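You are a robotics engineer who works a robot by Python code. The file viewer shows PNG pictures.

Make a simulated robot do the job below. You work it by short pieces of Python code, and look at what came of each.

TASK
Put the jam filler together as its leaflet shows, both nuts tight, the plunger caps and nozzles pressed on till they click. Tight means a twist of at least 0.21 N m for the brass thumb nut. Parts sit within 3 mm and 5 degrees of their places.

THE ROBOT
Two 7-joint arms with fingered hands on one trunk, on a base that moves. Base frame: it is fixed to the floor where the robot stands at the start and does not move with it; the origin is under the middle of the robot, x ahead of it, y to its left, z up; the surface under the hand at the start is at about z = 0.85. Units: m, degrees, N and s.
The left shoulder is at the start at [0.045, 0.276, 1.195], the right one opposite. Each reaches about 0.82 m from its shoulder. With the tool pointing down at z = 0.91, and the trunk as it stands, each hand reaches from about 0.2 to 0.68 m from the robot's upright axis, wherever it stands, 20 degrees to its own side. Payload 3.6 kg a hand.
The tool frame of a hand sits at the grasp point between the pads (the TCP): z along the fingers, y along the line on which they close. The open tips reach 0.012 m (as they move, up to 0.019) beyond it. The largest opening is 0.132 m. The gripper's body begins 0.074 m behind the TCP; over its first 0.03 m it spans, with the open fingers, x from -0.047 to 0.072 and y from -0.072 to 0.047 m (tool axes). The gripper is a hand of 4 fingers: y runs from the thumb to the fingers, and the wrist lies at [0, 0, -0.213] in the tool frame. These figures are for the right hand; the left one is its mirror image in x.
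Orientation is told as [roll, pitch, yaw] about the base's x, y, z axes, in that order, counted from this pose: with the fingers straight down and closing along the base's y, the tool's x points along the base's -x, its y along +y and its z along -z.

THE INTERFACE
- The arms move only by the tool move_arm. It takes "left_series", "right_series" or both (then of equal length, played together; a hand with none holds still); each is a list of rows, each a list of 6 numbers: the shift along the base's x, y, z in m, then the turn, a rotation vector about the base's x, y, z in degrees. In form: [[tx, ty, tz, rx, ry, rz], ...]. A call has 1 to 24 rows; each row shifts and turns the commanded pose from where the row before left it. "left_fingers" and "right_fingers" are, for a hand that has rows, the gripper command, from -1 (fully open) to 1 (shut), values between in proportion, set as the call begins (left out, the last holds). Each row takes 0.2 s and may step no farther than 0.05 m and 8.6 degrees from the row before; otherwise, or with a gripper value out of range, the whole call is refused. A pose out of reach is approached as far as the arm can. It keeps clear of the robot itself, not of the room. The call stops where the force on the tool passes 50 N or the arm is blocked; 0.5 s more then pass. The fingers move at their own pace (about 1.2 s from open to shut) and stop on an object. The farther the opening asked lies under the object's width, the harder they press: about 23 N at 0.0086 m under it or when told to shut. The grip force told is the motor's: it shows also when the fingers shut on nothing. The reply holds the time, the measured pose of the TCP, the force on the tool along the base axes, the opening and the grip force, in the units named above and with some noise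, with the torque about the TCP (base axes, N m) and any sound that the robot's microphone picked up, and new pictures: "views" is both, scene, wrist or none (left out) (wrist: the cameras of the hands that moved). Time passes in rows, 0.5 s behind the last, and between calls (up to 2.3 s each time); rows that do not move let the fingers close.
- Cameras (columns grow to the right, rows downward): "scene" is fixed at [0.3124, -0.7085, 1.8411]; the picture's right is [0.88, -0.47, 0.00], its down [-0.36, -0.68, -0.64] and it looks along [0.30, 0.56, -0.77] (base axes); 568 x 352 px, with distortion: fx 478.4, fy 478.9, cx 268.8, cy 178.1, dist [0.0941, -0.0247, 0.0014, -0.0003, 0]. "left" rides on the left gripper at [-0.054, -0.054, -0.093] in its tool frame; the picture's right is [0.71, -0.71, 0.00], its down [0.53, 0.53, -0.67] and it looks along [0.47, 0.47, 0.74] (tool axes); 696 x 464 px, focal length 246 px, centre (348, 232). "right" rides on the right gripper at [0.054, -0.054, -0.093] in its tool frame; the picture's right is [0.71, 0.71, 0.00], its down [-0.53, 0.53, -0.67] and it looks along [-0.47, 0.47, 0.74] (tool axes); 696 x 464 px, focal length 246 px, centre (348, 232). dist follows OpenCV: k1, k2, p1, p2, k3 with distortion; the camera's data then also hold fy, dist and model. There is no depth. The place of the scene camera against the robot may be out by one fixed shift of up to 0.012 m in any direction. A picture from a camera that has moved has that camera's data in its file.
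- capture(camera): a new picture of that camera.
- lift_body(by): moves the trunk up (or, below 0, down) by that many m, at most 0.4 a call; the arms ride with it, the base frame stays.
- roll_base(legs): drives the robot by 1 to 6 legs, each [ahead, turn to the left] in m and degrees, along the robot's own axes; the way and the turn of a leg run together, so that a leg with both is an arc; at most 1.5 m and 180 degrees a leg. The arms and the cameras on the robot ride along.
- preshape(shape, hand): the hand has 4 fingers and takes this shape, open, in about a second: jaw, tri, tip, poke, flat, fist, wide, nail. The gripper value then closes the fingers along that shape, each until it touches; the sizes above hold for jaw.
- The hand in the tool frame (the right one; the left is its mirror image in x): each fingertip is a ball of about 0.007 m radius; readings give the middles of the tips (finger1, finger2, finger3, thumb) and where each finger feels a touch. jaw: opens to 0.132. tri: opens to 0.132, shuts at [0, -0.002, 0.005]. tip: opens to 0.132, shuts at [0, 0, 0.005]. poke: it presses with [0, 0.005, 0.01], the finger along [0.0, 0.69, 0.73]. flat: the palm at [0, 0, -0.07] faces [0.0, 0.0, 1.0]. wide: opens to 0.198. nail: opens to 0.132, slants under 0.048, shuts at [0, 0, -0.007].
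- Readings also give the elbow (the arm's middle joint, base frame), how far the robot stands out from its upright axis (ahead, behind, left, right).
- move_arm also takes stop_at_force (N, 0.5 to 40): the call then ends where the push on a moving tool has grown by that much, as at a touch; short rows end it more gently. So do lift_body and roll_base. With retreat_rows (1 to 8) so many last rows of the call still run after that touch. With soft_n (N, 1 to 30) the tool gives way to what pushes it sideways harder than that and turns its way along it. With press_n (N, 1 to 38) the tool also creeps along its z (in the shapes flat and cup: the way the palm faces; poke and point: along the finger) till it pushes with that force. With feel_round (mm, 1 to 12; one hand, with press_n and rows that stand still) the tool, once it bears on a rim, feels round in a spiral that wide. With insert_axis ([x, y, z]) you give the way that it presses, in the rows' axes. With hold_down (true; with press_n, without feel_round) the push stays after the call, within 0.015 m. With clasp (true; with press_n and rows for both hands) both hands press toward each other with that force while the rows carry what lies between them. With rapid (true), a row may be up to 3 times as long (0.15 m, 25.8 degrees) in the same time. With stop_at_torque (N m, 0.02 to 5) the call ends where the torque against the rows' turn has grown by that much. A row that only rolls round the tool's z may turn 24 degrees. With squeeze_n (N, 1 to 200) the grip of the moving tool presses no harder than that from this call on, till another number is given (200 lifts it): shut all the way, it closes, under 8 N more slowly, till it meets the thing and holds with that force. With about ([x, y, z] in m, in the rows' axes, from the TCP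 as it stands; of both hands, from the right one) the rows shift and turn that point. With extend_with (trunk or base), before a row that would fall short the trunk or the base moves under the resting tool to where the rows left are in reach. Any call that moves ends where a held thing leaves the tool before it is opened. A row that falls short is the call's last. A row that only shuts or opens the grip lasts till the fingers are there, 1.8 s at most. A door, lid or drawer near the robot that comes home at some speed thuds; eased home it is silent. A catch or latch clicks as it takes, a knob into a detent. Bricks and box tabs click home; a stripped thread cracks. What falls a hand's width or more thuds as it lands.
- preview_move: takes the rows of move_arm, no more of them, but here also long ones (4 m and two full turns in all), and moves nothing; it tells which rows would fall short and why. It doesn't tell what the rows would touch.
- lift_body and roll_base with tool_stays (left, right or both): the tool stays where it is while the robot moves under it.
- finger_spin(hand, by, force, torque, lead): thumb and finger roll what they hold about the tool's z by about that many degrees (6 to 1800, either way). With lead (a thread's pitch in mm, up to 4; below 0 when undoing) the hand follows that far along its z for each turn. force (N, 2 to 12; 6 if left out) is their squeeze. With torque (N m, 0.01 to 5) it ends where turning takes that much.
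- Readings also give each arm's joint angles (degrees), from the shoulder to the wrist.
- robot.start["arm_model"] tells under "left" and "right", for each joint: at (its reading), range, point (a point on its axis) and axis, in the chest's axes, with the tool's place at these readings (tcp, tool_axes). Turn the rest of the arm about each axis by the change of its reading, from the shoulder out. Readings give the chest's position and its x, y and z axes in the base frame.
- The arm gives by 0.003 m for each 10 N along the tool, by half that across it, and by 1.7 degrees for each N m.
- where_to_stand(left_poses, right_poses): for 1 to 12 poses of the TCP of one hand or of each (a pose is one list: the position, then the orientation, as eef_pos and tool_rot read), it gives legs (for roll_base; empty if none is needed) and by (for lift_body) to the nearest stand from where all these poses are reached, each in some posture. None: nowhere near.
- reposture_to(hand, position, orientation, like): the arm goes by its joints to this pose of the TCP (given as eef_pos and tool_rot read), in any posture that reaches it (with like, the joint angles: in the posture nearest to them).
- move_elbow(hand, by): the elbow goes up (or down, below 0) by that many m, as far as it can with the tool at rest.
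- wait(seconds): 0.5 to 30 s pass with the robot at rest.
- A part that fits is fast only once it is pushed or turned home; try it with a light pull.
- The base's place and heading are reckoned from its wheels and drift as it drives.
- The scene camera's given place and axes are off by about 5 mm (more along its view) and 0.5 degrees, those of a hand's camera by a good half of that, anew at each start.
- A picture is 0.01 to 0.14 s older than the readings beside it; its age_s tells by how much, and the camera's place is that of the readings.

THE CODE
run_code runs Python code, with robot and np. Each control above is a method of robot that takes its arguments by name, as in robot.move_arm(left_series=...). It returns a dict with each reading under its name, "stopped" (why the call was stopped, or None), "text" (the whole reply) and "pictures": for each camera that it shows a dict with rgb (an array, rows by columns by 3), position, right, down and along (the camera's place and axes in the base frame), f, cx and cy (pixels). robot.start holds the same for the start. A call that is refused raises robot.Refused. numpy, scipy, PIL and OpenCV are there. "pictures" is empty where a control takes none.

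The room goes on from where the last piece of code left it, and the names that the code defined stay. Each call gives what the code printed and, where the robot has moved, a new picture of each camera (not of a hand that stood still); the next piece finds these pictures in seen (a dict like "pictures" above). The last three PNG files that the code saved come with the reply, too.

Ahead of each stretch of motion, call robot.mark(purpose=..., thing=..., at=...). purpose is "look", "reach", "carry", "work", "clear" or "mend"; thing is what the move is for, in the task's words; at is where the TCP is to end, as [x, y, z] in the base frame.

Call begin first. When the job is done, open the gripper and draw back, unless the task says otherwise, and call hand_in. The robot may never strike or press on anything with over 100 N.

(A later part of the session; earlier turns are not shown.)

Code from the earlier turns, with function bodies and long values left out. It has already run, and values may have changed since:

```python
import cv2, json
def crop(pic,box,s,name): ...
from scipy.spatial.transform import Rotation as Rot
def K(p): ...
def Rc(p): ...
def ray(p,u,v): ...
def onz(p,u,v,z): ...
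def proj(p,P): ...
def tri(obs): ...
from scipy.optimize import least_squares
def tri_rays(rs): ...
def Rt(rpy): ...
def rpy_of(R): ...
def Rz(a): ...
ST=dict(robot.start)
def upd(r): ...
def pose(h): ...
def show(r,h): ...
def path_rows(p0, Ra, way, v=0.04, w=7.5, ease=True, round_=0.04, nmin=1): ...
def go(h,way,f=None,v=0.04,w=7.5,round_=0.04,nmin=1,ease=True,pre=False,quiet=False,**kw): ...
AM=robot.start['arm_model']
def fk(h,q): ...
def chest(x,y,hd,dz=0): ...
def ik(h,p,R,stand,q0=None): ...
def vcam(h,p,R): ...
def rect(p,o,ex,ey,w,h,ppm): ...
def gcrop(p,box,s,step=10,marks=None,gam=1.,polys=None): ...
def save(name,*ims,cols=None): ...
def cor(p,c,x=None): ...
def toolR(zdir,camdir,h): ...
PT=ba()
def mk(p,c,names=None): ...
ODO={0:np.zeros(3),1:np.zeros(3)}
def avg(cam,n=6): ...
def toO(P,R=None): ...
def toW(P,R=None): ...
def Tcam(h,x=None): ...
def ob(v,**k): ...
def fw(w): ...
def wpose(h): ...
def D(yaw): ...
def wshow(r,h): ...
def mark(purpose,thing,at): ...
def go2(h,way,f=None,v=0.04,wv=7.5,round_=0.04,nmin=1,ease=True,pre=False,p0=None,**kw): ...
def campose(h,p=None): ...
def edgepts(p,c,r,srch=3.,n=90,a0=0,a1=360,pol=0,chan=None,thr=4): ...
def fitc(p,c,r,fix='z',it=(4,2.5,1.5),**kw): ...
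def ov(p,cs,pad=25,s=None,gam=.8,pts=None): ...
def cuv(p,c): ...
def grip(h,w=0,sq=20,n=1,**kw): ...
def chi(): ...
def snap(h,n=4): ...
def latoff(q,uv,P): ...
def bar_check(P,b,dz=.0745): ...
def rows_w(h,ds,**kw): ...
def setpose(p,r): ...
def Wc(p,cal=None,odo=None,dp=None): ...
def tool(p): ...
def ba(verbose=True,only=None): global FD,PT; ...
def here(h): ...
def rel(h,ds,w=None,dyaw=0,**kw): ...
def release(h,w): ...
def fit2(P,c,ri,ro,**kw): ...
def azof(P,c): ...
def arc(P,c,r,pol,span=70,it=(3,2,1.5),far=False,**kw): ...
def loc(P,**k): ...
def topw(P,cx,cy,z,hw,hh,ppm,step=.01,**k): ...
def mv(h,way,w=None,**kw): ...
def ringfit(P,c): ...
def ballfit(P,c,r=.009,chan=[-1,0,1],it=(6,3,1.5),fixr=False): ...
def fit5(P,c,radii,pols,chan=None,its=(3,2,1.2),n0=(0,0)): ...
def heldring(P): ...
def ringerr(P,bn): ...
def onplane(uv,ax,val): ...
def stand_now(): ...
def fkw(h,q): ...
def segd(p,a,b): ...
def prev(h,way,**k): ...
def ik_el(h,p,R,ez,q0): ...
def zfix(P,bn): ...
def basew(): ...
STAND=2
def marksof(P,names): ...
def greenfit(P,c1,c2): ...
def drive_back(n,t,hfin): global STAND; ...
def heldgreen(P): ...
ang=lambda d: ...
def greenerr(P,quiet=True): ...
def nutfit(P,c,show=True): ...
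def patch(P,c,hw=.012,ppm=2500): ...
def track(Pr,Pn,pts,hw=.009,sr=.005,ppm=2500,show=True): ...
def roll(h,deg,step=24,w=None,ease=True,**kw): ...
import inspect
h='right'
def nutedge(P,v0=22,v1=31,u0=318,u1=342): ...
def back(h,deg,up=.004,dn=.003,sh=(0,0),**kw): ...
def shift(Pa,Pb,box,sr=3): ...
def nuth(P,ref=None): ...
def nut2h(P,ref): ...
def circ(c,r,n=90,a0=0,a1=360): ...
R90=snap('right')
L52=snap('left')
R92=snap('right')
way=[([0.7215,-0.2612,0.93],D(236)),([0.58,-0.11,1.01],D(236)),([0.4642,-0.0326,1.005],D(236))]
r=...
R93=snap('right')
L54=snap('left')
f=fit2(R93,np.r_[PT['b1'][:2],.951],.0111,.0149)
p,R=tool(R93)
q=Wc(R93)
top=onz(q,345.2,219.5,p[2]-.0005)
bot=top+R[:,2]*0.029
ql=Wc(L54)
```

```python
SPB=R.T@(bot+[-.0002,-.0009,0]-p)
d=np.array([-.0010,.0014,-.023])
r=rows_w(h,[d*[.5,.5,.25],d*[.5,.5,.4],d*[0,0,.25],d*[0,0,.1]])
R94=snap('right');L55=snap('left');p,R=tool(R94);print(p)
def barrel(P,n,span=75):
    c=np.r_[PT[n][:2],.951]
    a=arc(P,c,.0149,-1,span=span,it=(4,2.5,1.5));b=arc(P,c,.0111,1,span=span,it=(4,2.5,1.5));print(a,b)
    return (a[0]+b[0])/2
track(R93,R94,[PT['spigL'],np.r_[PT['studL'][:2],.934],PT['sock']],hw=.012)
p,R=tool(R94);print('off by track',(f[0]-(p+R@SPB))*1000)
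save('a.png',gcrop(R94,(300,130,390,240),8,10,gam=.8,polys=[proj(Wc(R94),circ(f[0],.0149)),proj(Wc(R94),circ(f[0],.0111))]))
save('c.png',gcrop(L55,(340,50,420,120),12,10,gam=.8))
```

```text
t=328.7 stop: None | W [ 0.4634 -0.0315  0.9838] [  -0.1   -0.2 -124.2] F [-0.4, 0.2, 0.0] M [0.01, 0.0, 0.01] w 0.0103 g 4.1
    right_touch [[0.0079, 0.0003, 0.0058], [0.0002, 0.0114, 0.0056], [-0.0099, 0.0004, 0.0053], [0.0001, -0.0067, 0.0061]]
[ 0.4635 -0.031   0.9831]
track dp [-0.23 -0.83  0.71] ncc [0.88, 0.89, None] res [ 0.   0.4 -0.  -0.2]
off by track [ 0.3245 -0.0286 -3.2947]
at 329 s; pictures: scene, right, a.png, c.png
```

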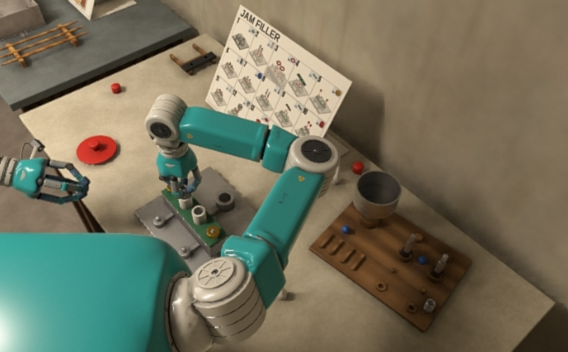

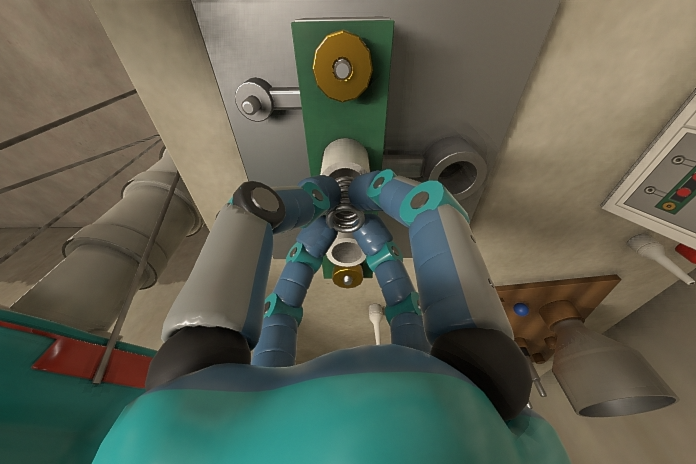

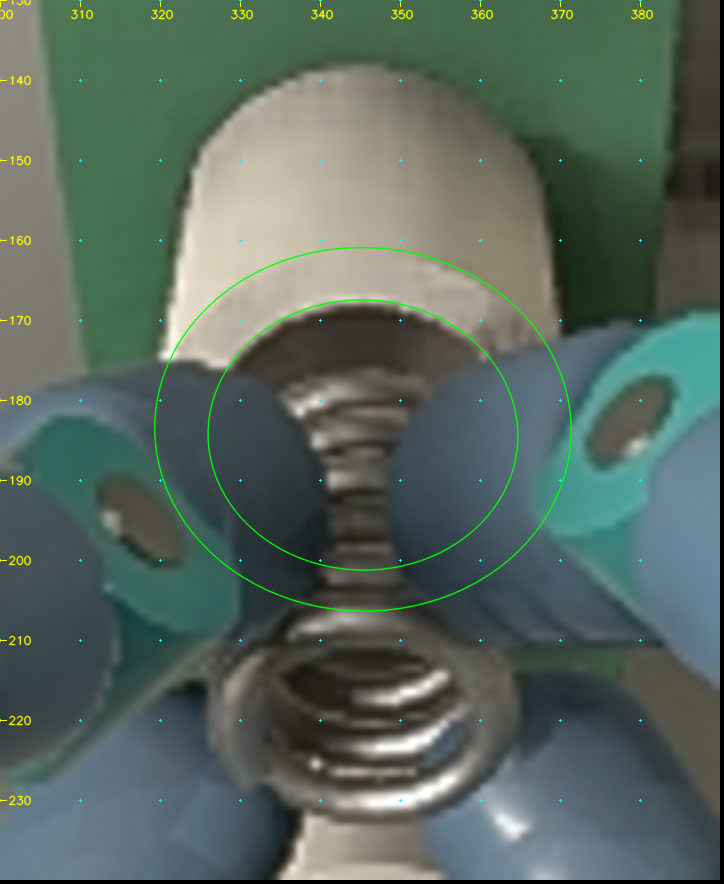

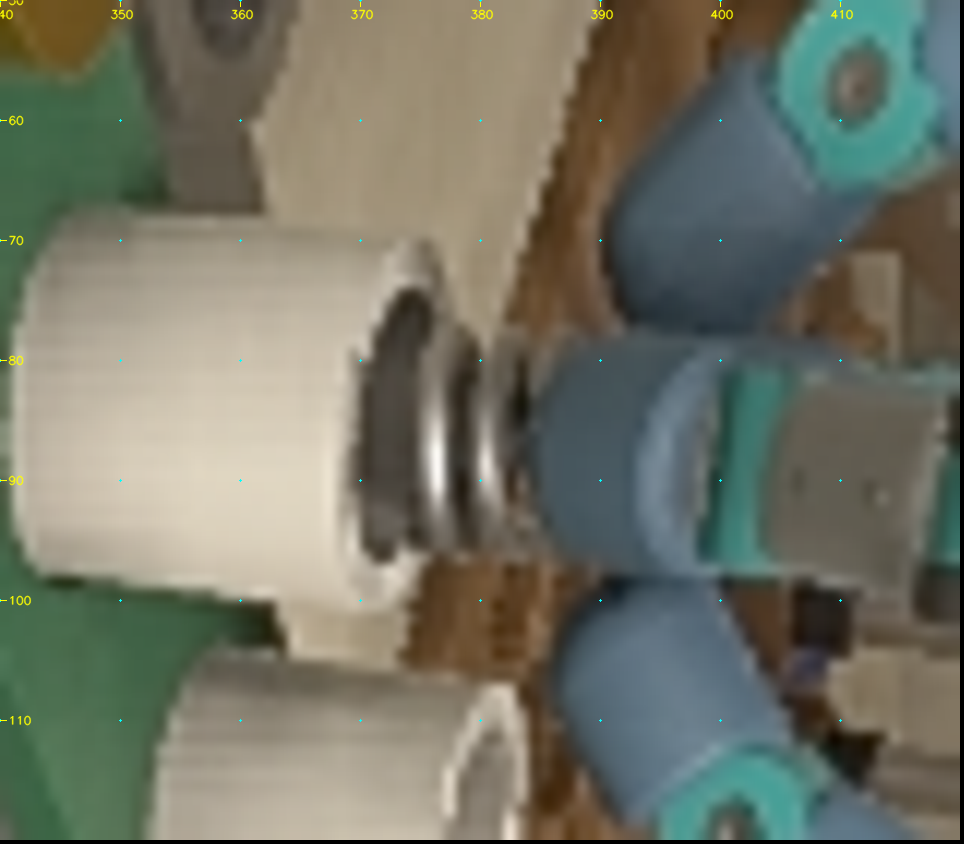

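```python
r=rows_w(h,[[.0002,0,-.003],[0,0,-.004],[0,0,-.004],[0,0,-.004],[0,0,-.003]],stop_at_force=2.5)
R95=snap('right');L56=snap('left');p,R=tool(R95);print(p)
save('a.png',gcrop(R95,(300,130,390,240),8,10,gam=.8))
save('c.png',gcrop(L56,(340,50,420,120),12,10,gam=.8))
```

```text
t=330.6 stop: stopped in row 5 (right hand): the force on the tool changed by as much as was asked; the commanded pose now lies on the row's line, as far along as the tool got | W [ 0.4643 -0.0302  0.9646] [  -0.1   -0.2 -124.2] F [1.4, 0.1, 2.4] M [-0.03, -0.06, 0.0] w 0.01 g 5.1
   > stopped in row 5 (right hand): the force on the tool changed by as much as was asked; the commanded pose now lies on the row's line, as far along as the tool got
    right_touch [[0.0071, -0.0002, 0.0062], [0.0005, 0.012, 0.0077], [-0.0098, -0.0004, 0.0048], [0.0, -0.0066, 0.0063]]
[ 0.4636 -0.0304  0.9651]
at 331 s; pictures: scene, right, a.png, c.png
```

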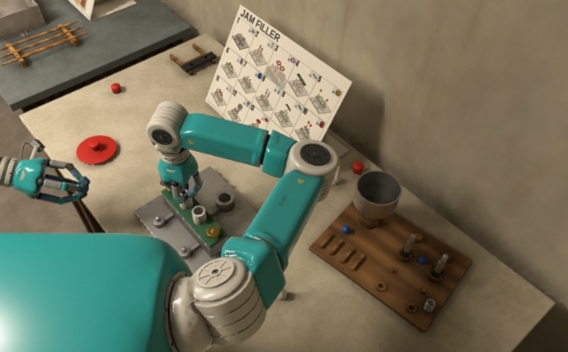

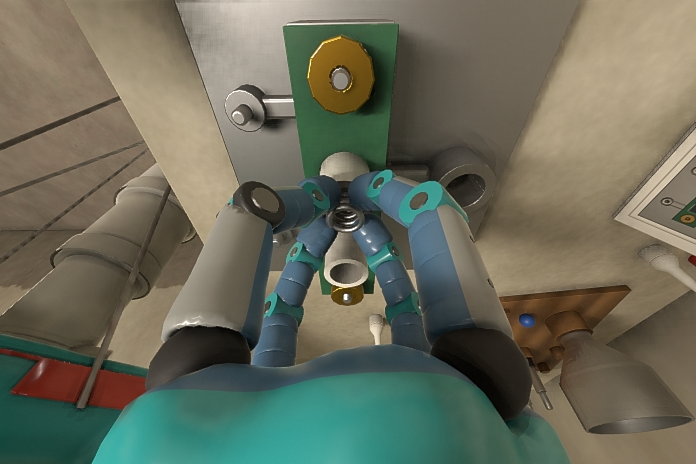

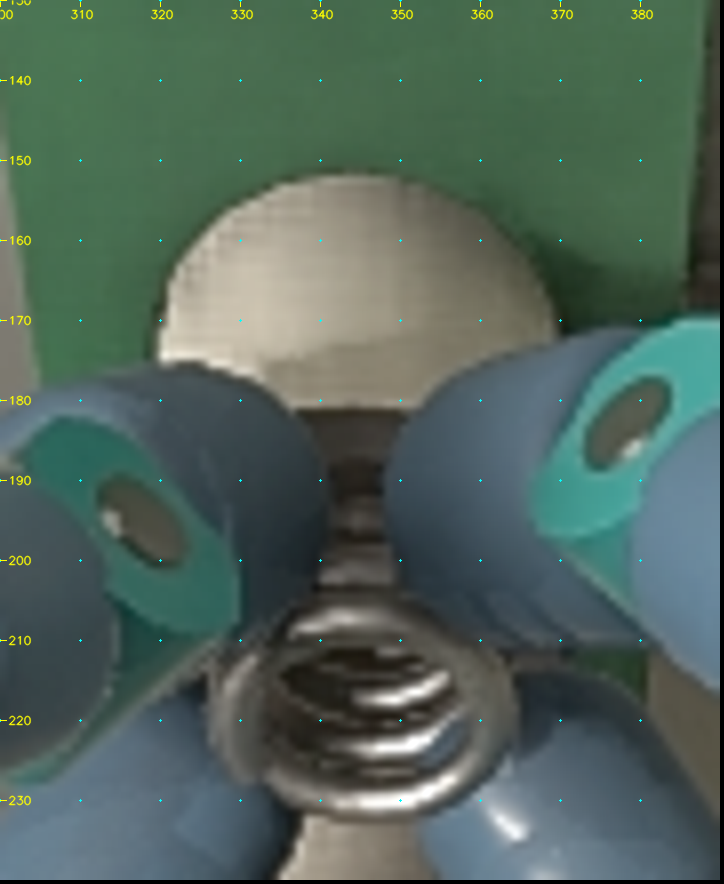

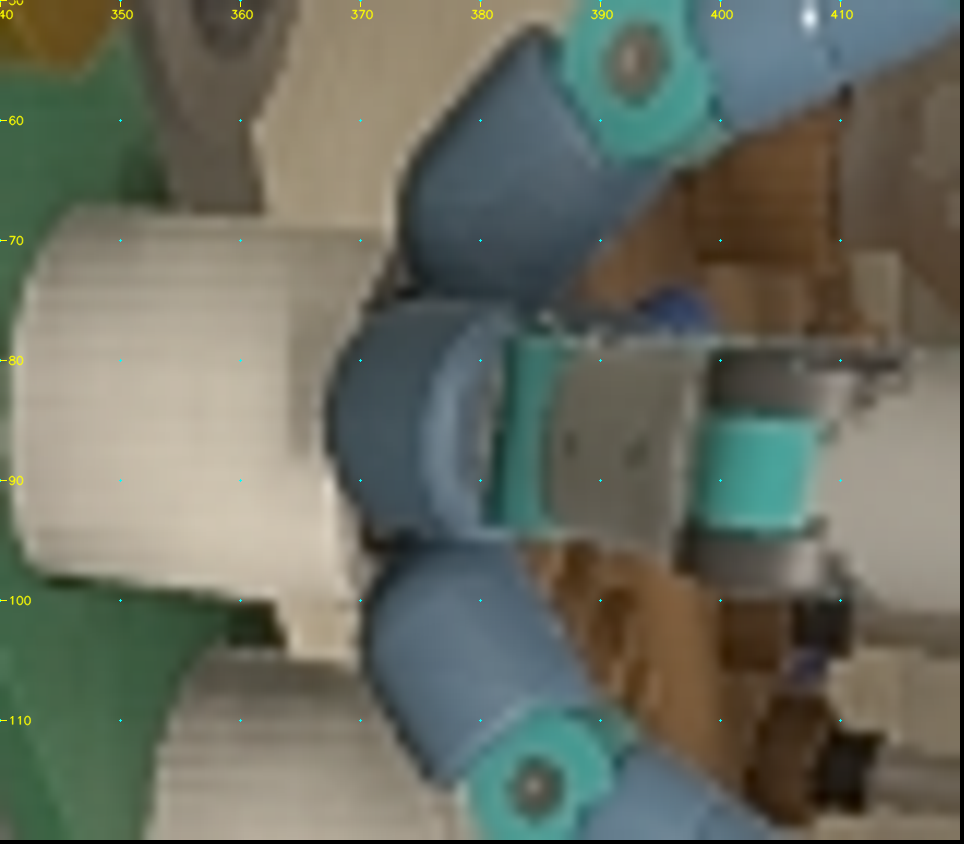

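```python
mark('clear','first spring',[0.4642,-0.031,1.01])
r=release(h,0.03)
r=rows_w(h,[[0,0,.01],[0,0,.025],[0,0,.012]])
R96=snap('right')
save('a.png',gcrop(R96,(300,110,390,220),8,10,gam=.6))
print(stand_now(),basew())
```

```text
t=332.0 stop: None | W [ 0.4635 -0.0308  0.9629] [  -0.1   -0.2 -124.2] F [0.2, 0.0, -0.8] M [-0.02, -0.02, -0.02] w 0.0301 g 0.0
t=333.0 stop: None | W [ 0.4624 -0.0315  1.0119] [  -0.1   -0.2 -124.2] F [0.1, -0.2, -0.2] M [0.03, 0.03, 0.04] w 0.0292 g 0.0
(0.1592, -0.3195, 62.7, 0.0029999999999998916) (array([ 0.1456, -0.3209,  0.    ]), np.float64(60.788458207928535))
at 333 s; pictures: scene, right, a.png
```

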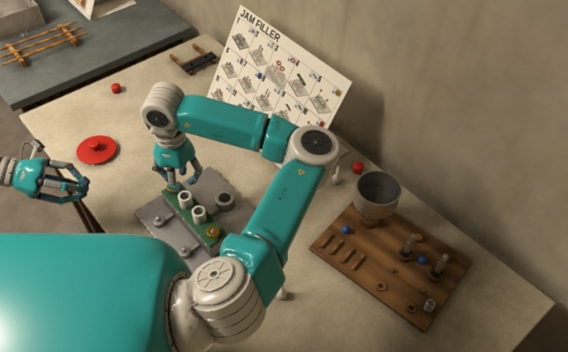

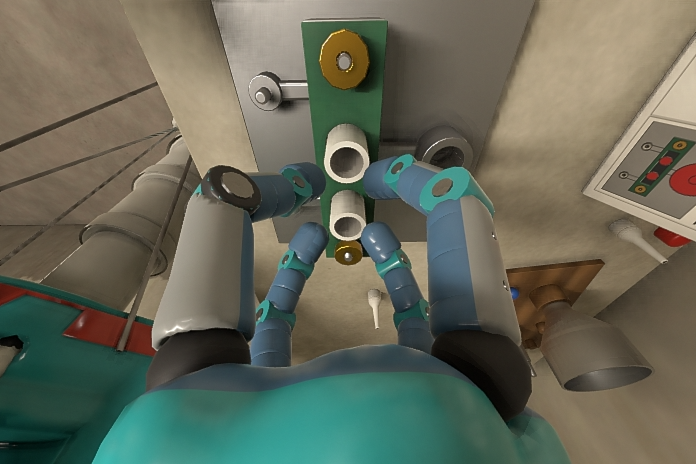

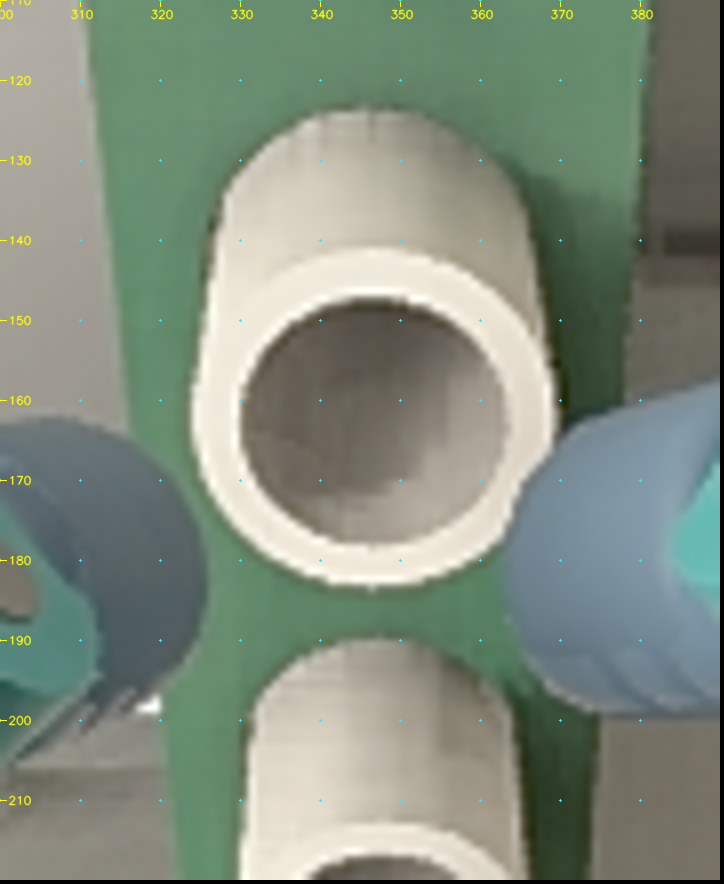

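```python
def ike(h,pw,R,st,q0,ez=1.17):
    # ik with preferred elbow height
    c,C=chest(*st);pl=C.T@(np.array(pw)-c);Rl=C.T@R;rg=np.array(AM[h]['range'])
    q0=np.clip(np.array(q0,float),rg[:,0]+3.1,rg[:,1]-3.1)
    def f(q):
        a,b,e=fk(h,q);return np.r_[(a-pl)*1000,Rot.from_matrix(b@Rl.T).as_rotvec(degrees=True)*3,(q-q0)[:6]*.0005,((c+C@np.array(e)[3] if np.ndim(e)==2 else c+C@e)[2]-ez)*10]
    r=least_squares(f,q0,bounds=(rg[:,0]+3,rg[:,1]-3),max_nfev=100)
    e=fk(h,r.x)[2];e=c+C@(np.array(e)[3] if np.ndim(e)==2 else e)
    return np.round(r.x),round(np.linalg.norm(r.fun[:6]),1),np.round(e,2)
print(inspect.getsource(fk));print(AM['right']['range'])
b,hd=basew();q0=ST['right_joint angles']
T={'spr2':([.822,-.49,.89],260),'b1':([.464,-.033,1.06],236),'b1lo':([.464,-.033,.96],236),'pl2':([.886,-.436,1.06],236),'ball2':([.8844,-.396,.875],326),'pl1':([.858,-.367,1.06],236),'ball1':([.7785,-.247,.875],326),'noz2':([.5656,-.314,.89],236)}
for H in (45,35,28):
    print('heading',H)
    for n,(P_,y) in T.items(): print('  ',n,ike('right',P_,D(y),(b[0],b[1],H,0.003),[70,60,-70,100,-90,80,-40]))
    pL,RL=toW(*here('left'));print('  left',ik('left',pL,RL,(b[0],b[1],H,0.003),ST['left_joint angles']))
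```

```text
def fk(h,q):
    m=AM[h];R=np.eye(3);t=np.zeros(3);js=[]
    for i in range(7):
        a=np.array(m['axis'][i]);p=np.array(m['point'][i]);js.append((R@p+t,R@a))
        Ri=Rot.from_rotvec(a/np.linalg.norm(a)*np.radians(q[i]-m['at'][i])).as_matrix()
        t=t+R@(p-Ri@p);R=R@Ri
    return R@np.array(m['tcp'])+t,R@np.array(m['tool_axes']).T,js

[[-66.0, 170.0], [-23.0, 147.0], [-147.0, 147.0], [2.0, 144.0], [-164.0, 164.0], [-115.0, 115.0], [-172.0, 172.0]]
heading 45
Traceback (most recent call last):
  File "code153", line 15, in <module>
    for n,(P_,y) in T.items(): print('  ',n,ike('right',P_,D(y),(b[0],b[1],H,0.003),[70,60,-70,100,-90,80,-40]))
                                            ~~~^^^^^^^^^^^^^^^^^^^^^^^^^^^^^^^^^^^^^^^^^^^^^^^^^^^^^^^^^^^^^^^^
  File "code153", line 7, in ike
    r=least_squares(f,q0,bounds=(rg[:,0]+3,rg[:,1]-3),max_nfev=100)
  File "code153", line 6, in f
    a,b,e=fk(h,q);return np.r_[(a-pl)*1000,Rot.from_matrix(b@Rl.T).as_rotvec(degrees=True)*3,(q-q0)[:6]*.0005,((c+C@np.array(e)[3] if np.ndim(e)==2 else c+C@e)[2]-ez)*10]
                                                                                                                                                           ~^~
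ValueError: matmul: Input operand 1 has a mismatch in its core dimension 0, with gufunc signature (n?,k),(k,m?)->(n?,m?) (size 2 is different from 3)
at 333 s; pictures: none, as the robot has not moved
```

```python
def ike(h,pw,R,st,q0,ez=1.17):
    c,C=chest(*st);pl=C.T@(np.array(pw)-c);Rl=C.T@R;rg=np.array(AM[h]['range'])
    q0=np.clip(np.array(q0,float),rg[:,0]+3.1,rg[:,1]-3.1)
    def f(q):
        a,b,e=fk(h,q);return np.r_[(a-pl)*1000,Rot.from_matrix(b@Rl.T).as_rotvec(degrees=True)*3,(q-q0)[:6]*.0005,((c+C@e[3][0])[2]-ez)*10]
    r=least_squares(f,q0,bounds=(rg[:,0]+3,rg[:,1]-3),max_nfev=100)
    e=c+C@fk(h,r.x)[2][3][0]
    return np.round(r.x),round(np.linalg.norm(r.fun[:6]),1),np.round(e,2)
for H in (60.8,45,35,28):
    print('heading',H)
    for n,(P_,y) in T.items(): print('  ',n,*ike('right',P_,D(y),(b[0],b[1],H,0.003),[70,60,-70,100,-90,80,-40]))
    pL,RL=toW(*here('left'));print('  left',ik('left',pL,RL,(b[0],b[1],H,0.003),ST['left_joint angles']))
```

```text
heading 60.8
   spr2 [ 126.  141. -144.   99.  -96.   74. -126.] 0.0 [ 0.6  -0.66  1.18]
   b1 [ 76.  42. -48. 109. -89. 111.  -5.] 0.0 [ 0.66 -0.22  1.17]
   b1lo [ 77.  46. -68. 111. -94.  91.  -6.] 0.0 [ 0.67 -0.24  1.17]
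   pl2 [ 165.  136. -140.   82. -105.  112. -106.] 0.0 [ 0.66 -0.59  1.17]
   ball2 [ -12.   99.  -15.   92.  -90.   61. -169.] 32.3 [ 0.68 -0.58  1.22]
   pl1 [ 150.  122. -144.   90.  -85.   96.  -92.] 0.0 [ 0.67 -0.58  1.24]
   ball1 [  25.   88.  -40.  102.  -94.   74. -154.] 0.0 [ 0.71 -0.52  1.17]
   noz2 [  -6.   61.   -1.  141. -108.  108.  -39.] 25.1 [ 0.64 -0.57  1.03]
  left (array([ 104.2702,   63.501 , -123.6006,  124.4232, -124.791 ,  -19.1062,   72.1519]), np.float64(5.276523343465334e-06))
heading 45
   spr2 [  12.   90.  -24.   91.  -90.   77. -120.] 0.0 [ 0.62 -0.68  1.17]
   b1 [ 83.  21. -50.  90. -97. 112. -20.] 0.0 [ 0.6  -0.27  1.17]
   b1lo [ 84.  26. -71.  91. -94.  91. -20.] 0.0 [ 0.61 -0.28  1.17]
   pl2 [  46.   78.  -17.   70. -103.  112. -104.] 0.0 [ 0.67 -0.6   1.17]
   ball2 [  65.   83.  -86.   83.  -90.   63. -169.] 35.2 [ 0.67 -0.58  1.2 ]
   pl1 [  52.   74.  -24.   76. -101.  112.  -92.] 0.0 [ 0.68 -0.57  1.17]
   ball1 [  66.   67.  -76.   85.  -91.   73. -159.] 0.0 [ 0.69 -0.51  1.17]
   noz2 [  56.   77.  -70.  138. -105.   78.  -27.] 0.0 [ 0.67 -0.57  1.17]
  left (array([  99.7059,   89.0919, -127.6158,  139.8542, -113.6134,  -11.9003,   52.594 ]), np.float64(0.0003351818225253457))
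heading 35
   spr2 [  51.   80.  -60.   82.  -89.   76. -122.] 0.0 [ 0.61 -0.68  1.17]
   b1 [  87.    8.  -49.   76. -103.  112.  -31.] 0.0 [ 0.55 -0.29  1.17]
   b1lo [ 88.  12. -71.  78. -95.  91. -30.] 0.0 [ 0.57 -0.3   1.17]
   pl2 [  66.   61.  -29.   56. -113.  112. -110.] 0.0 [ 0.65 -0.57  1.18]
   ball2 [  76.   66.  -93.   73.  -90.   62. -169.] 43.8 [ 0.65 -0.58  1.2 ]
   pl1 [  69.   57.  -34.   61. -110.  112.  -99.] 0.0 [ 0.65 -0.55  1.17]
   ball1 [  77.   50.  -85.   69.  -86.   73. -167.] 0.0 [ 0.65 -0.49  1.17]
   noz2 [  68.   65.  -79.  127. -102.   78.  -33.] 0.0 [ 0.65 -0.58  1.17]
  left (array([ 107.4576,  104.5165, -144.    ,  141.    , -144.0456,  -17.0446,   75.8344]), np.float64(18.30152992941287))
heading 28
   spr2 [  65.   69.  -72.   73.  -88.   76. -125.] 0.0 [ 0.6  -0.67  1.17]
   b1 [  90.   -2.  -46.   65. -109.  112.  -40.] 0.0 [ 0.51 -0.3   1.17]
   b1lo [ 90.   3. -70.  67. -96.  91. -37.] 0.0 [ 0.53 -0.32  1.17]
   pl2 [  76.   44.  -21.   38. -132.  112. -120.] 0.0 [ 0.63 -0.53  1.18]
   ball2 [  80.   55.  -97.   66.  -90.   61. -169.] 52.9 [ 0.63 -0.58  1.19]
   pl1 [  77.   41.  -30.   45. -123.  112. -108.] 0.0 [ 0.63 -0.52  1.18]
   ball1 [  79.   38.  -82.   60.  -90.   75. -169.] 8.6 [ 0.62 -0.49  1.16]
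   noz2 [  74.   56.  -82.  120. -100.   78.  -38.] 0.0 [ 0.63 -0.59  1.17]
  left (array([ 101.1328,  118.1031, -144.    ,  141.    , -161.    ,  -22.4759,   85.8953]), np.float64(31.264662001502913))
at 333 s; pictures: none, as the robot has not moved
```

```python
mark('reach','second spring',[0.822,-0.490,0.89])
r=upd(robot.roll_base(legs=[[0,-17.3]],tool_stays='left'));print(r['stopped'],r['robot x, y, heading'],r['left_joint angles'],r['right_joint angles'],r['right_elbow'])
k=max(ODO)+1;ODO[k]=ODO[STAND].copy();STAND=k;print(STAND,basew())
R97=snap('right');L57=snap('left');print(tool(R97)[0],tool(L57)[0])
names=[n for n in PT if True];print(names)
save('b.png',gcrop(R97,(0,0,696,464),1.5,50,marks=marksof(R97,['bt1','bt2','studL','studR','spigL','spigR','sock','ball1','ball2','pl1','pl2'])))
```

```text
None [0.145, -0.306, 44.4] [71.8, 91.1, -93.8, 142.3, -108.1, -0.3, 48.1] [76.5, 48.5, -58.6, 111.6, -89.5, 99.5, -7.4] [0.6755, -0.3883, 1.1816]
4 (array([ 0.1319, -0.307 ,  0.    ]), np.float64(42.48845820792853))
[ 0.5377 -0.1451  1.0122] [0.2755 0.0409 1.0154]
['nut1', 'nut2', 'lBR', 'lBL', 'pFL', 'studL', 'spigL', 'gs1', 'gs2', 'gb1', 'gb2', 'y1', 'y2', 'knob', 'ball1', 'noz1', 'trayA', 'spr1', 'tabA', 'cap1', 'cap2', 'spigR', 'pFR', 'bFL', 'bFR', 'pBR', 'pBL', 'sock', 'b1', 'b2', 'studR', 'pl2', 'pl1', 'bBR', 'ring1', 'ring2', 'bar1', 'bar2', 'ball2', 'sr1', 'bBL', 'hop', 'bt1', 'bt2', 'noz2']
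at 337 s; pictures: scene, right, left, b.png
```

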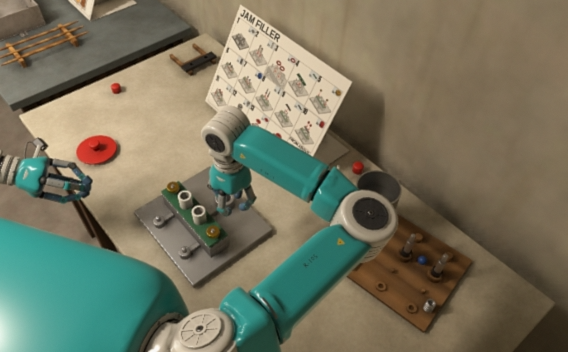

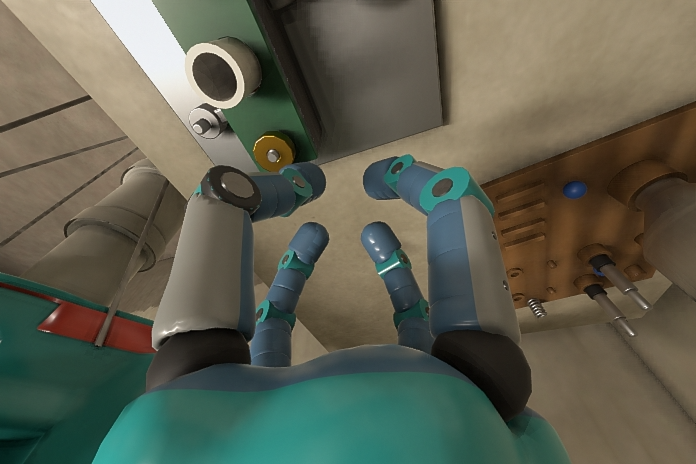

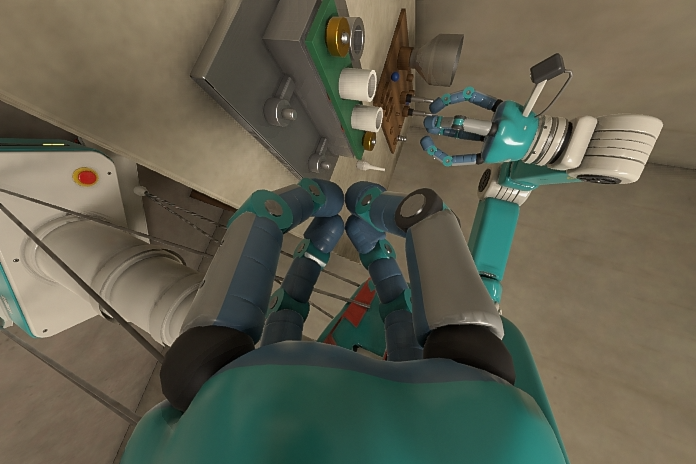

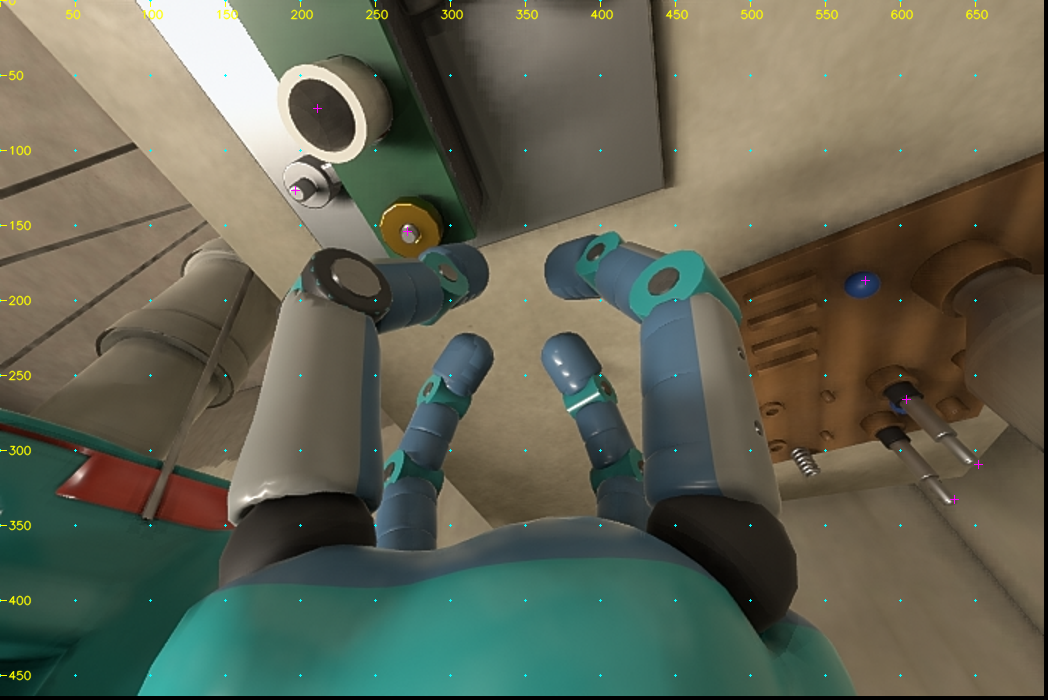

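```python
def zooms(P,names,hw=18,s=8,cols=4,gam=.8):
    ims=[]
    for n,(u,v) in zip(names,marksof(P,names)):
        u0=int(np.clip(u-hw,0,P['rgb'].shape[1]-2*hw));v0=int(np.clip(v-hw,0,P['rgb'].shape[0]-2*hw))
        im=gcrop(P,(u0,v0,u0+2*hw,v0+2*hw),s,10,marks=[(u,v)],gam=gam);cv2.putText(im,n,(4,im.shape[0]-6),0,.5,(0,255,0),1);ims.append(im)
    return ims
save('a.png',*zooms(R97,['spigR','studR','ball1','pl1','pl2']),gcrop(R97,(520,290,556,326),8,10),*zooms(L57,['spigL','spigR','studL','studR','bt1','ball1']),cols=4)
print(fit2(R97,onz(Wc(R97),214.5,76,.951),.0111,.0149))
```

```text
(array([ 0.476, -0.09 ,  0.951]), array([ 0.4758, -0.09  ,  0.9507]), (np.float64(0.0149), np.float64(0.01106), 68, 90, 0.04, 0.05))
at 337 s; pictures: a.png
```

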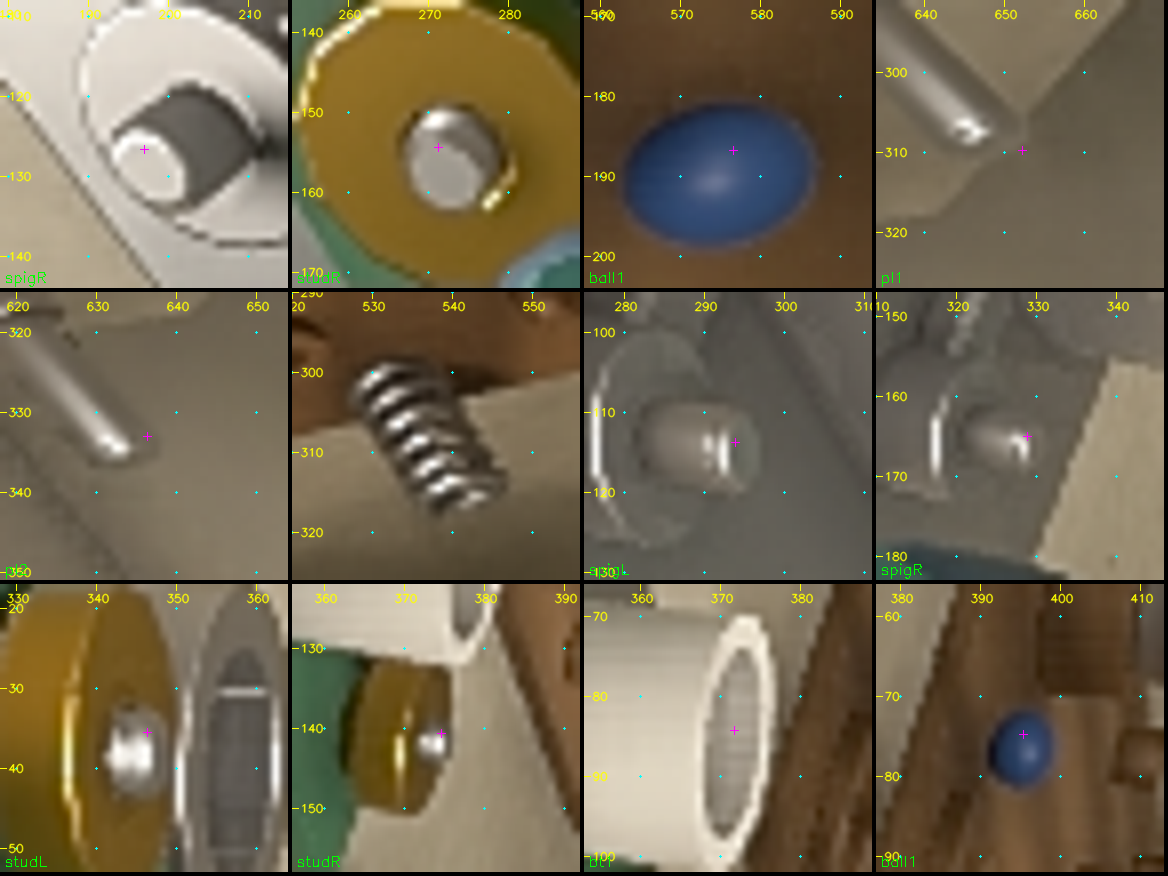

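```python
def reloc(*vs):
    st=vs[0][0]['st']
    def un(x):
        odo=dict(ODO);odo[st]=x[:3];return odo,x[3:].reshape(-1,3)
    def f(x):
        odo,dp=un(x);res=[x[3:]/.0009]
        for (P,o),d in zip(vs,dp): res.append(((proj(Wc(P,odo=odo,dp=d),np.array([PT[n] for n in o]))-np.array(list(o.values())))/.5).ravel())
        return np.concatenate(res)
    s=least_squares(f,np.r_[ODO[st],np.zeros(3*len(vs))],x_scale=.001,loss='soft_l1',f_scale=2)
    odo,dp=un(s.x);print('odo',ODO[st],'->',odo[st],np.degrees(odo[st][2]));ODO[st]=odo[st].copy()
    for (P,o),d in zip(vs,dp):
        P['dp']=d;print(np.round(d*1000,1),{n:np.round(proj(Wc(P),PT[n])[0]-uv,1).tolist() for n,uv in o.items()})
u=proj(Wc(R97),np.array([0.476,-0.09,0.951]))[0]
reloc((R97,dict(spigR=(197.5,128.7),studR=(271.8,158.2),ball1=(574.8,190.0),pl1=(647.0,307.3),pl2=(633.0,334.8),bt2=tuple(u))),(L57,dict(spigL=(294.5,115.7),studL=(347.3,38.3),studR=(374.5,142.2),bt1=(371.7,85.8),ball1=(395.2,76.6))))
print(basew(),tool(R97)[0],rpy_of(tool(R97)[1]))
print(tri([(Wc(R97),542,315.3),(Wc(R90),390.5,334.5),(Wc(L52),405.0,140.7)]))
save('a.png',gcrop(R90,(370,300,420,350),12,10),gcrop(L52,(385,125,420,160),15,10))
```

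```text
odo [-0.0028  0.0037 -0.0334] -> [-0.0031  0.004  -0.0287] -1.6437601592992954
[-0.1  0.1  0.5] {'spigR': [1.2, 0.8], 'studR': [0.6, -0.5], 'ball1': [-1.0, -0.2], 'pl1': [1.0, 4.3], 'pl2': [-0.4, -0.4], 'bt2': [-1.0, -0.3]}
[ 0.1 -0.1  0.1] {'spigL': [0.1, -0.4], 'studL': [-0.4, -0.0], 'studR': [0.2, -0.1], 'bt1': [0.2, 0.5], 'ball1': [0.1, 0.1]}
(array([ 0.133, -0.306,  0.   ]), np.float64(42.7562398407007)) [ 0.538  -0.1422  1.0127] [  -0.1823    0.0114 -142.0241]
(array([ 0.8275, -0.4942,  0.8842]), [[-1.7, -0.6], [1.4, -0.6], [0.6, 0.2]])
at 337 s; pictures: a.png
```

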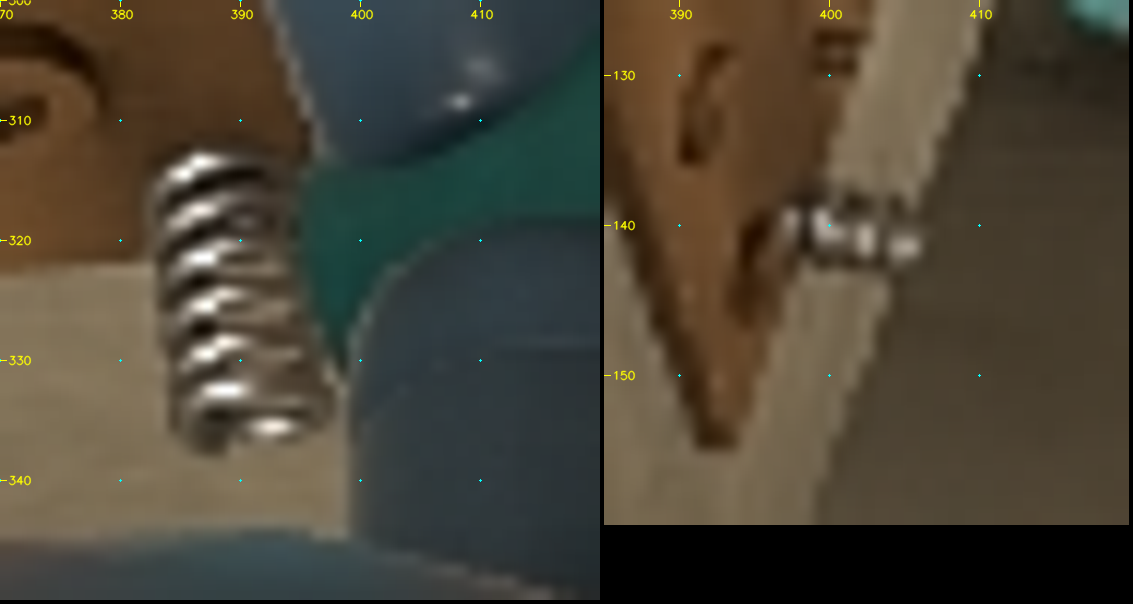

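```python
PT['spr2']=np.array([0.825,-0.492,0.888])
way=[([0.80,-0.47,0.975],D(257)),([0.825,-0.492,0.94],D(260))]
if mv(h,way,pre=True):
    r=mv(h,way,w=0.034,round_=0.03);print(r['right_joint angles'],r['right_elbow'])
R98=snap('right');L58=snap('left');p,R=tool(R98);print(p)
save('a.png',gcrop(R98,(270,110,430,260),6,10,marks=marksof(R98,['spr2'])))
save('b.png',gcrop(R98,(0,0,696,464),1.5,50,marks=marksof(R98,['pl1','pl2','ball1','ball2'])))
```

```text
13 rows; every row is in reach
t=340.3 stop: None | W [ 0.8259 -0.4933  0.9412] [  -0.1   -0.4 -100.1] F [0.0, -0.6, 1.4] M [-0.03, 0.02, 0.01] w 0.033 g 0.0
[38.9, 97.1, -51.3, 87.2, -79.9, 75.9, -125.5] [0.6298, -0.6551, 1.2255]
[ 0.8257 -0.4926  0.941 ]
at 340 s; pictures: scene, right, a.png, b.png
```

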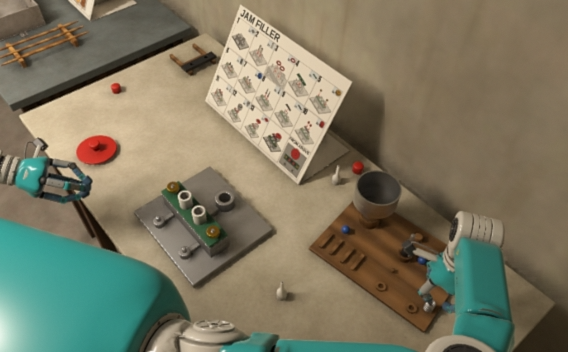

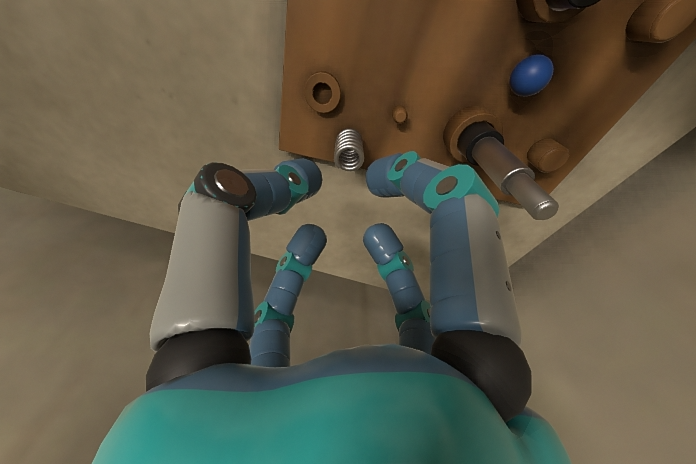

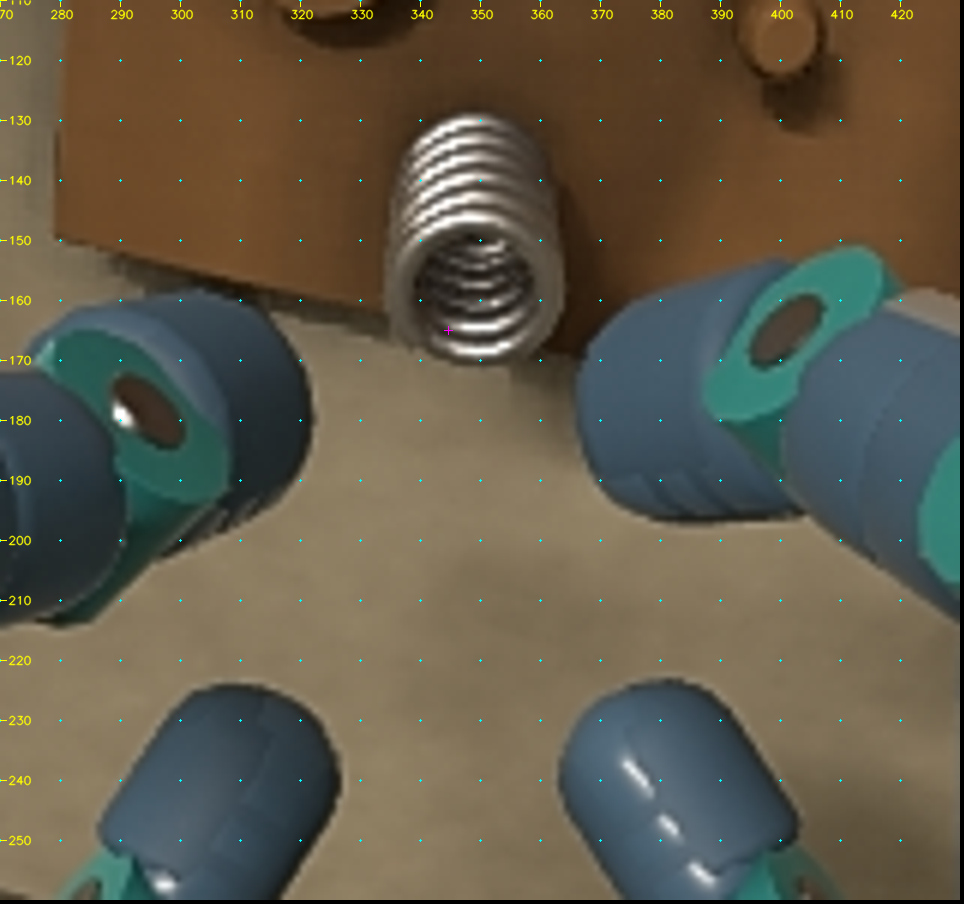

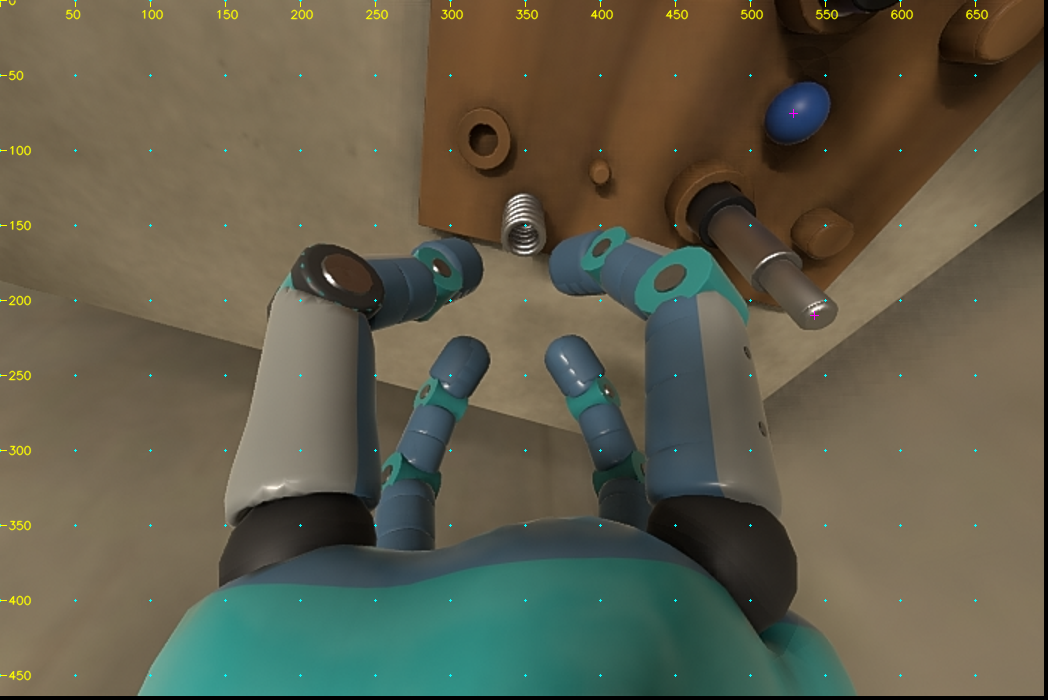

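```python
q=Wc(R98);c=onz(q,349.1,158.5,0.889);print(c)
p,R=tool(R98);d=np.r_[c[:2],0.8908]-p;d[:2]*=.8;print(d)
r=rows_w(h,[d*[.5,.5,.15],d*[.5,.5,.35],d*[0,0,.3],d*[0,0,.15],d*[0,0,.05]],w=0.030);print(r['right_joint angles'])
R99=snap('right');p,R=tool(R99);print(p)
save('a.png',gcrop(R99,(270,140,430,280),6,10,marks=proj(Wc(R99),p+R[:,2]*(p[2]-.889))))
```

```text
[ 0.8244 -0.4865  0.889 ]
[-0.001   0.0049 -0.0502]
t=341.6 stop: None | W [ 0.8245 -0.4865  0.8898] [  -0.2   -0.4 -100.1] F [-0.2, 0.4, 0.1] M [-0.02, 0.0, 0.0] w 0.0287 g 0.1
[37.6, 92.6, -55.6, 85.6, -82.7, 70.0, -124.5]
[ 0.8246 -0.4862  0.8904]
at 342 s; pictures: scene, right, a.png
```

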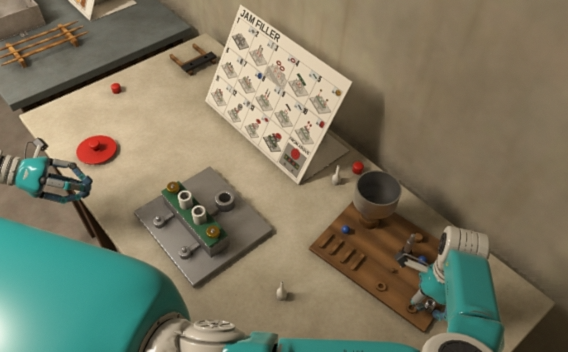

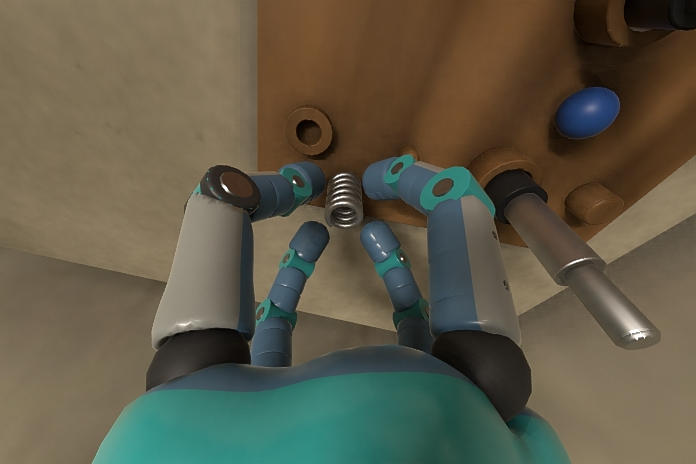

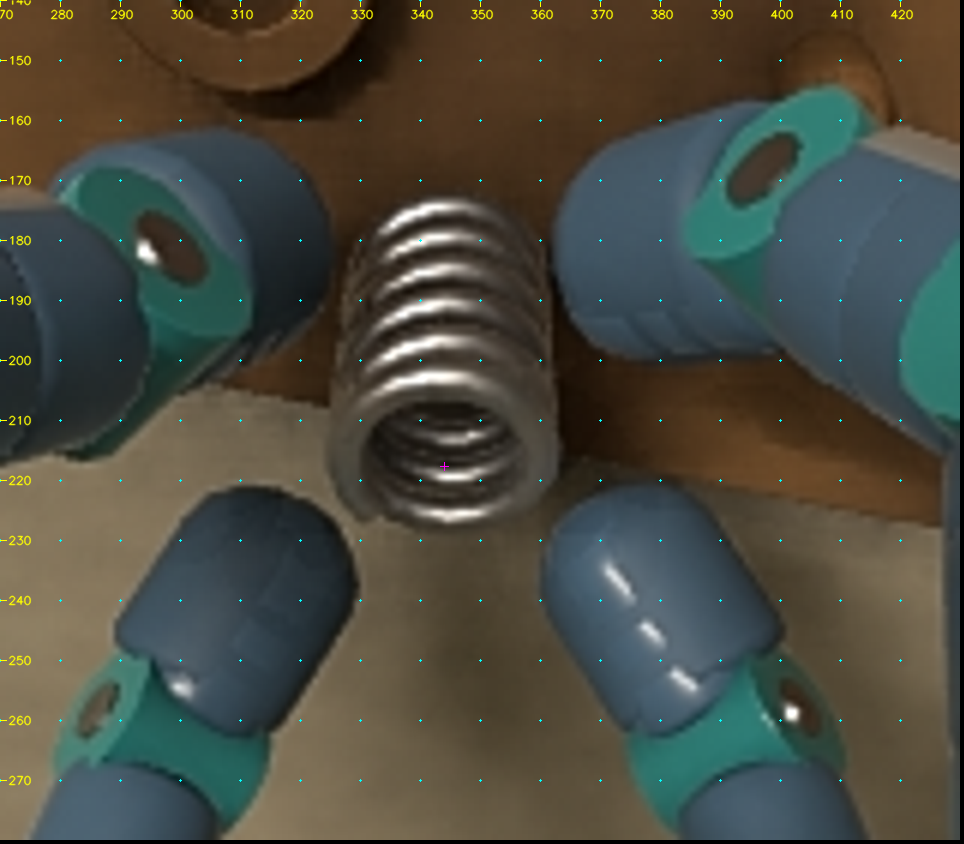

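```python
print(tri([(Wc(R98),349.1,158.5),(Wc(R99),343.9,214.5)]))
c=onz(Wc(R99),343.9,214.0,0.8885);p,R=tool(R99);d=np.r_[c[:2],0.8893]-p;print(c,d)
r=rows_w(h,[d*[.8,.8,.8]])
r=grip(h,0,6);print(r['right_fingertips'])
R100=snap('right');p,R=tool(R100);print(p)
save('a.png',gcrop(R100,(270,140,430,280),6,10,marks=proj(Wc(R100),p)))
way=[([p[0],p[1],0.925],D(260)),([0.70,-0.37,0.985],D(252)),([0.50,-0.12,1.01],D(238)),([0.4752,-0.0872,1.005],D(236))]
mv(h,way,pre=True)
```

```text
(array([ 0.8263, -0.4891,  0.8822]), [[0.0, 0.0], [-0.0, -0.0]])
[ 0.8235 -0.4848  0.8885] [-0.0011  0.0015 -0.0011]
t=342.1 stop: None | W [ 0.8251 -0.4854  0.8899] [  -0.1   -0.4 -100.1] F [-0.2, 0.0, -0.4] M [-0.02, 0.01, -0.01] w 0.0287 g 0.0
t=343.5 stop: None | W [ 0.8249 -0.4851  0.8898] [  -0.1   -0.4 -100.1] F [-0.5, 0.0, -0.6] M [-0.03, 0.01, -0.03] w 0.0152 g 4.5
    right_touch [[0.0098, 0.0007, 0.005], [-0.001, 0.0105, 0.0051], [-0.0089, -0.0013, 0.0058], [0.0006, -0.0089, 0.0052]]
[[0.0141, -0.0001, 0.0051], [0.0002, 0.0146, 0.0048], [-0.0146, 0.0002, 0.0046], [0.0001, -0.0133, 0.0049]]
[ 0.8252 -0.4847  0.8894]
16 rows; every row is in reach
at 344 s; pictures: scene, right, a.png
```

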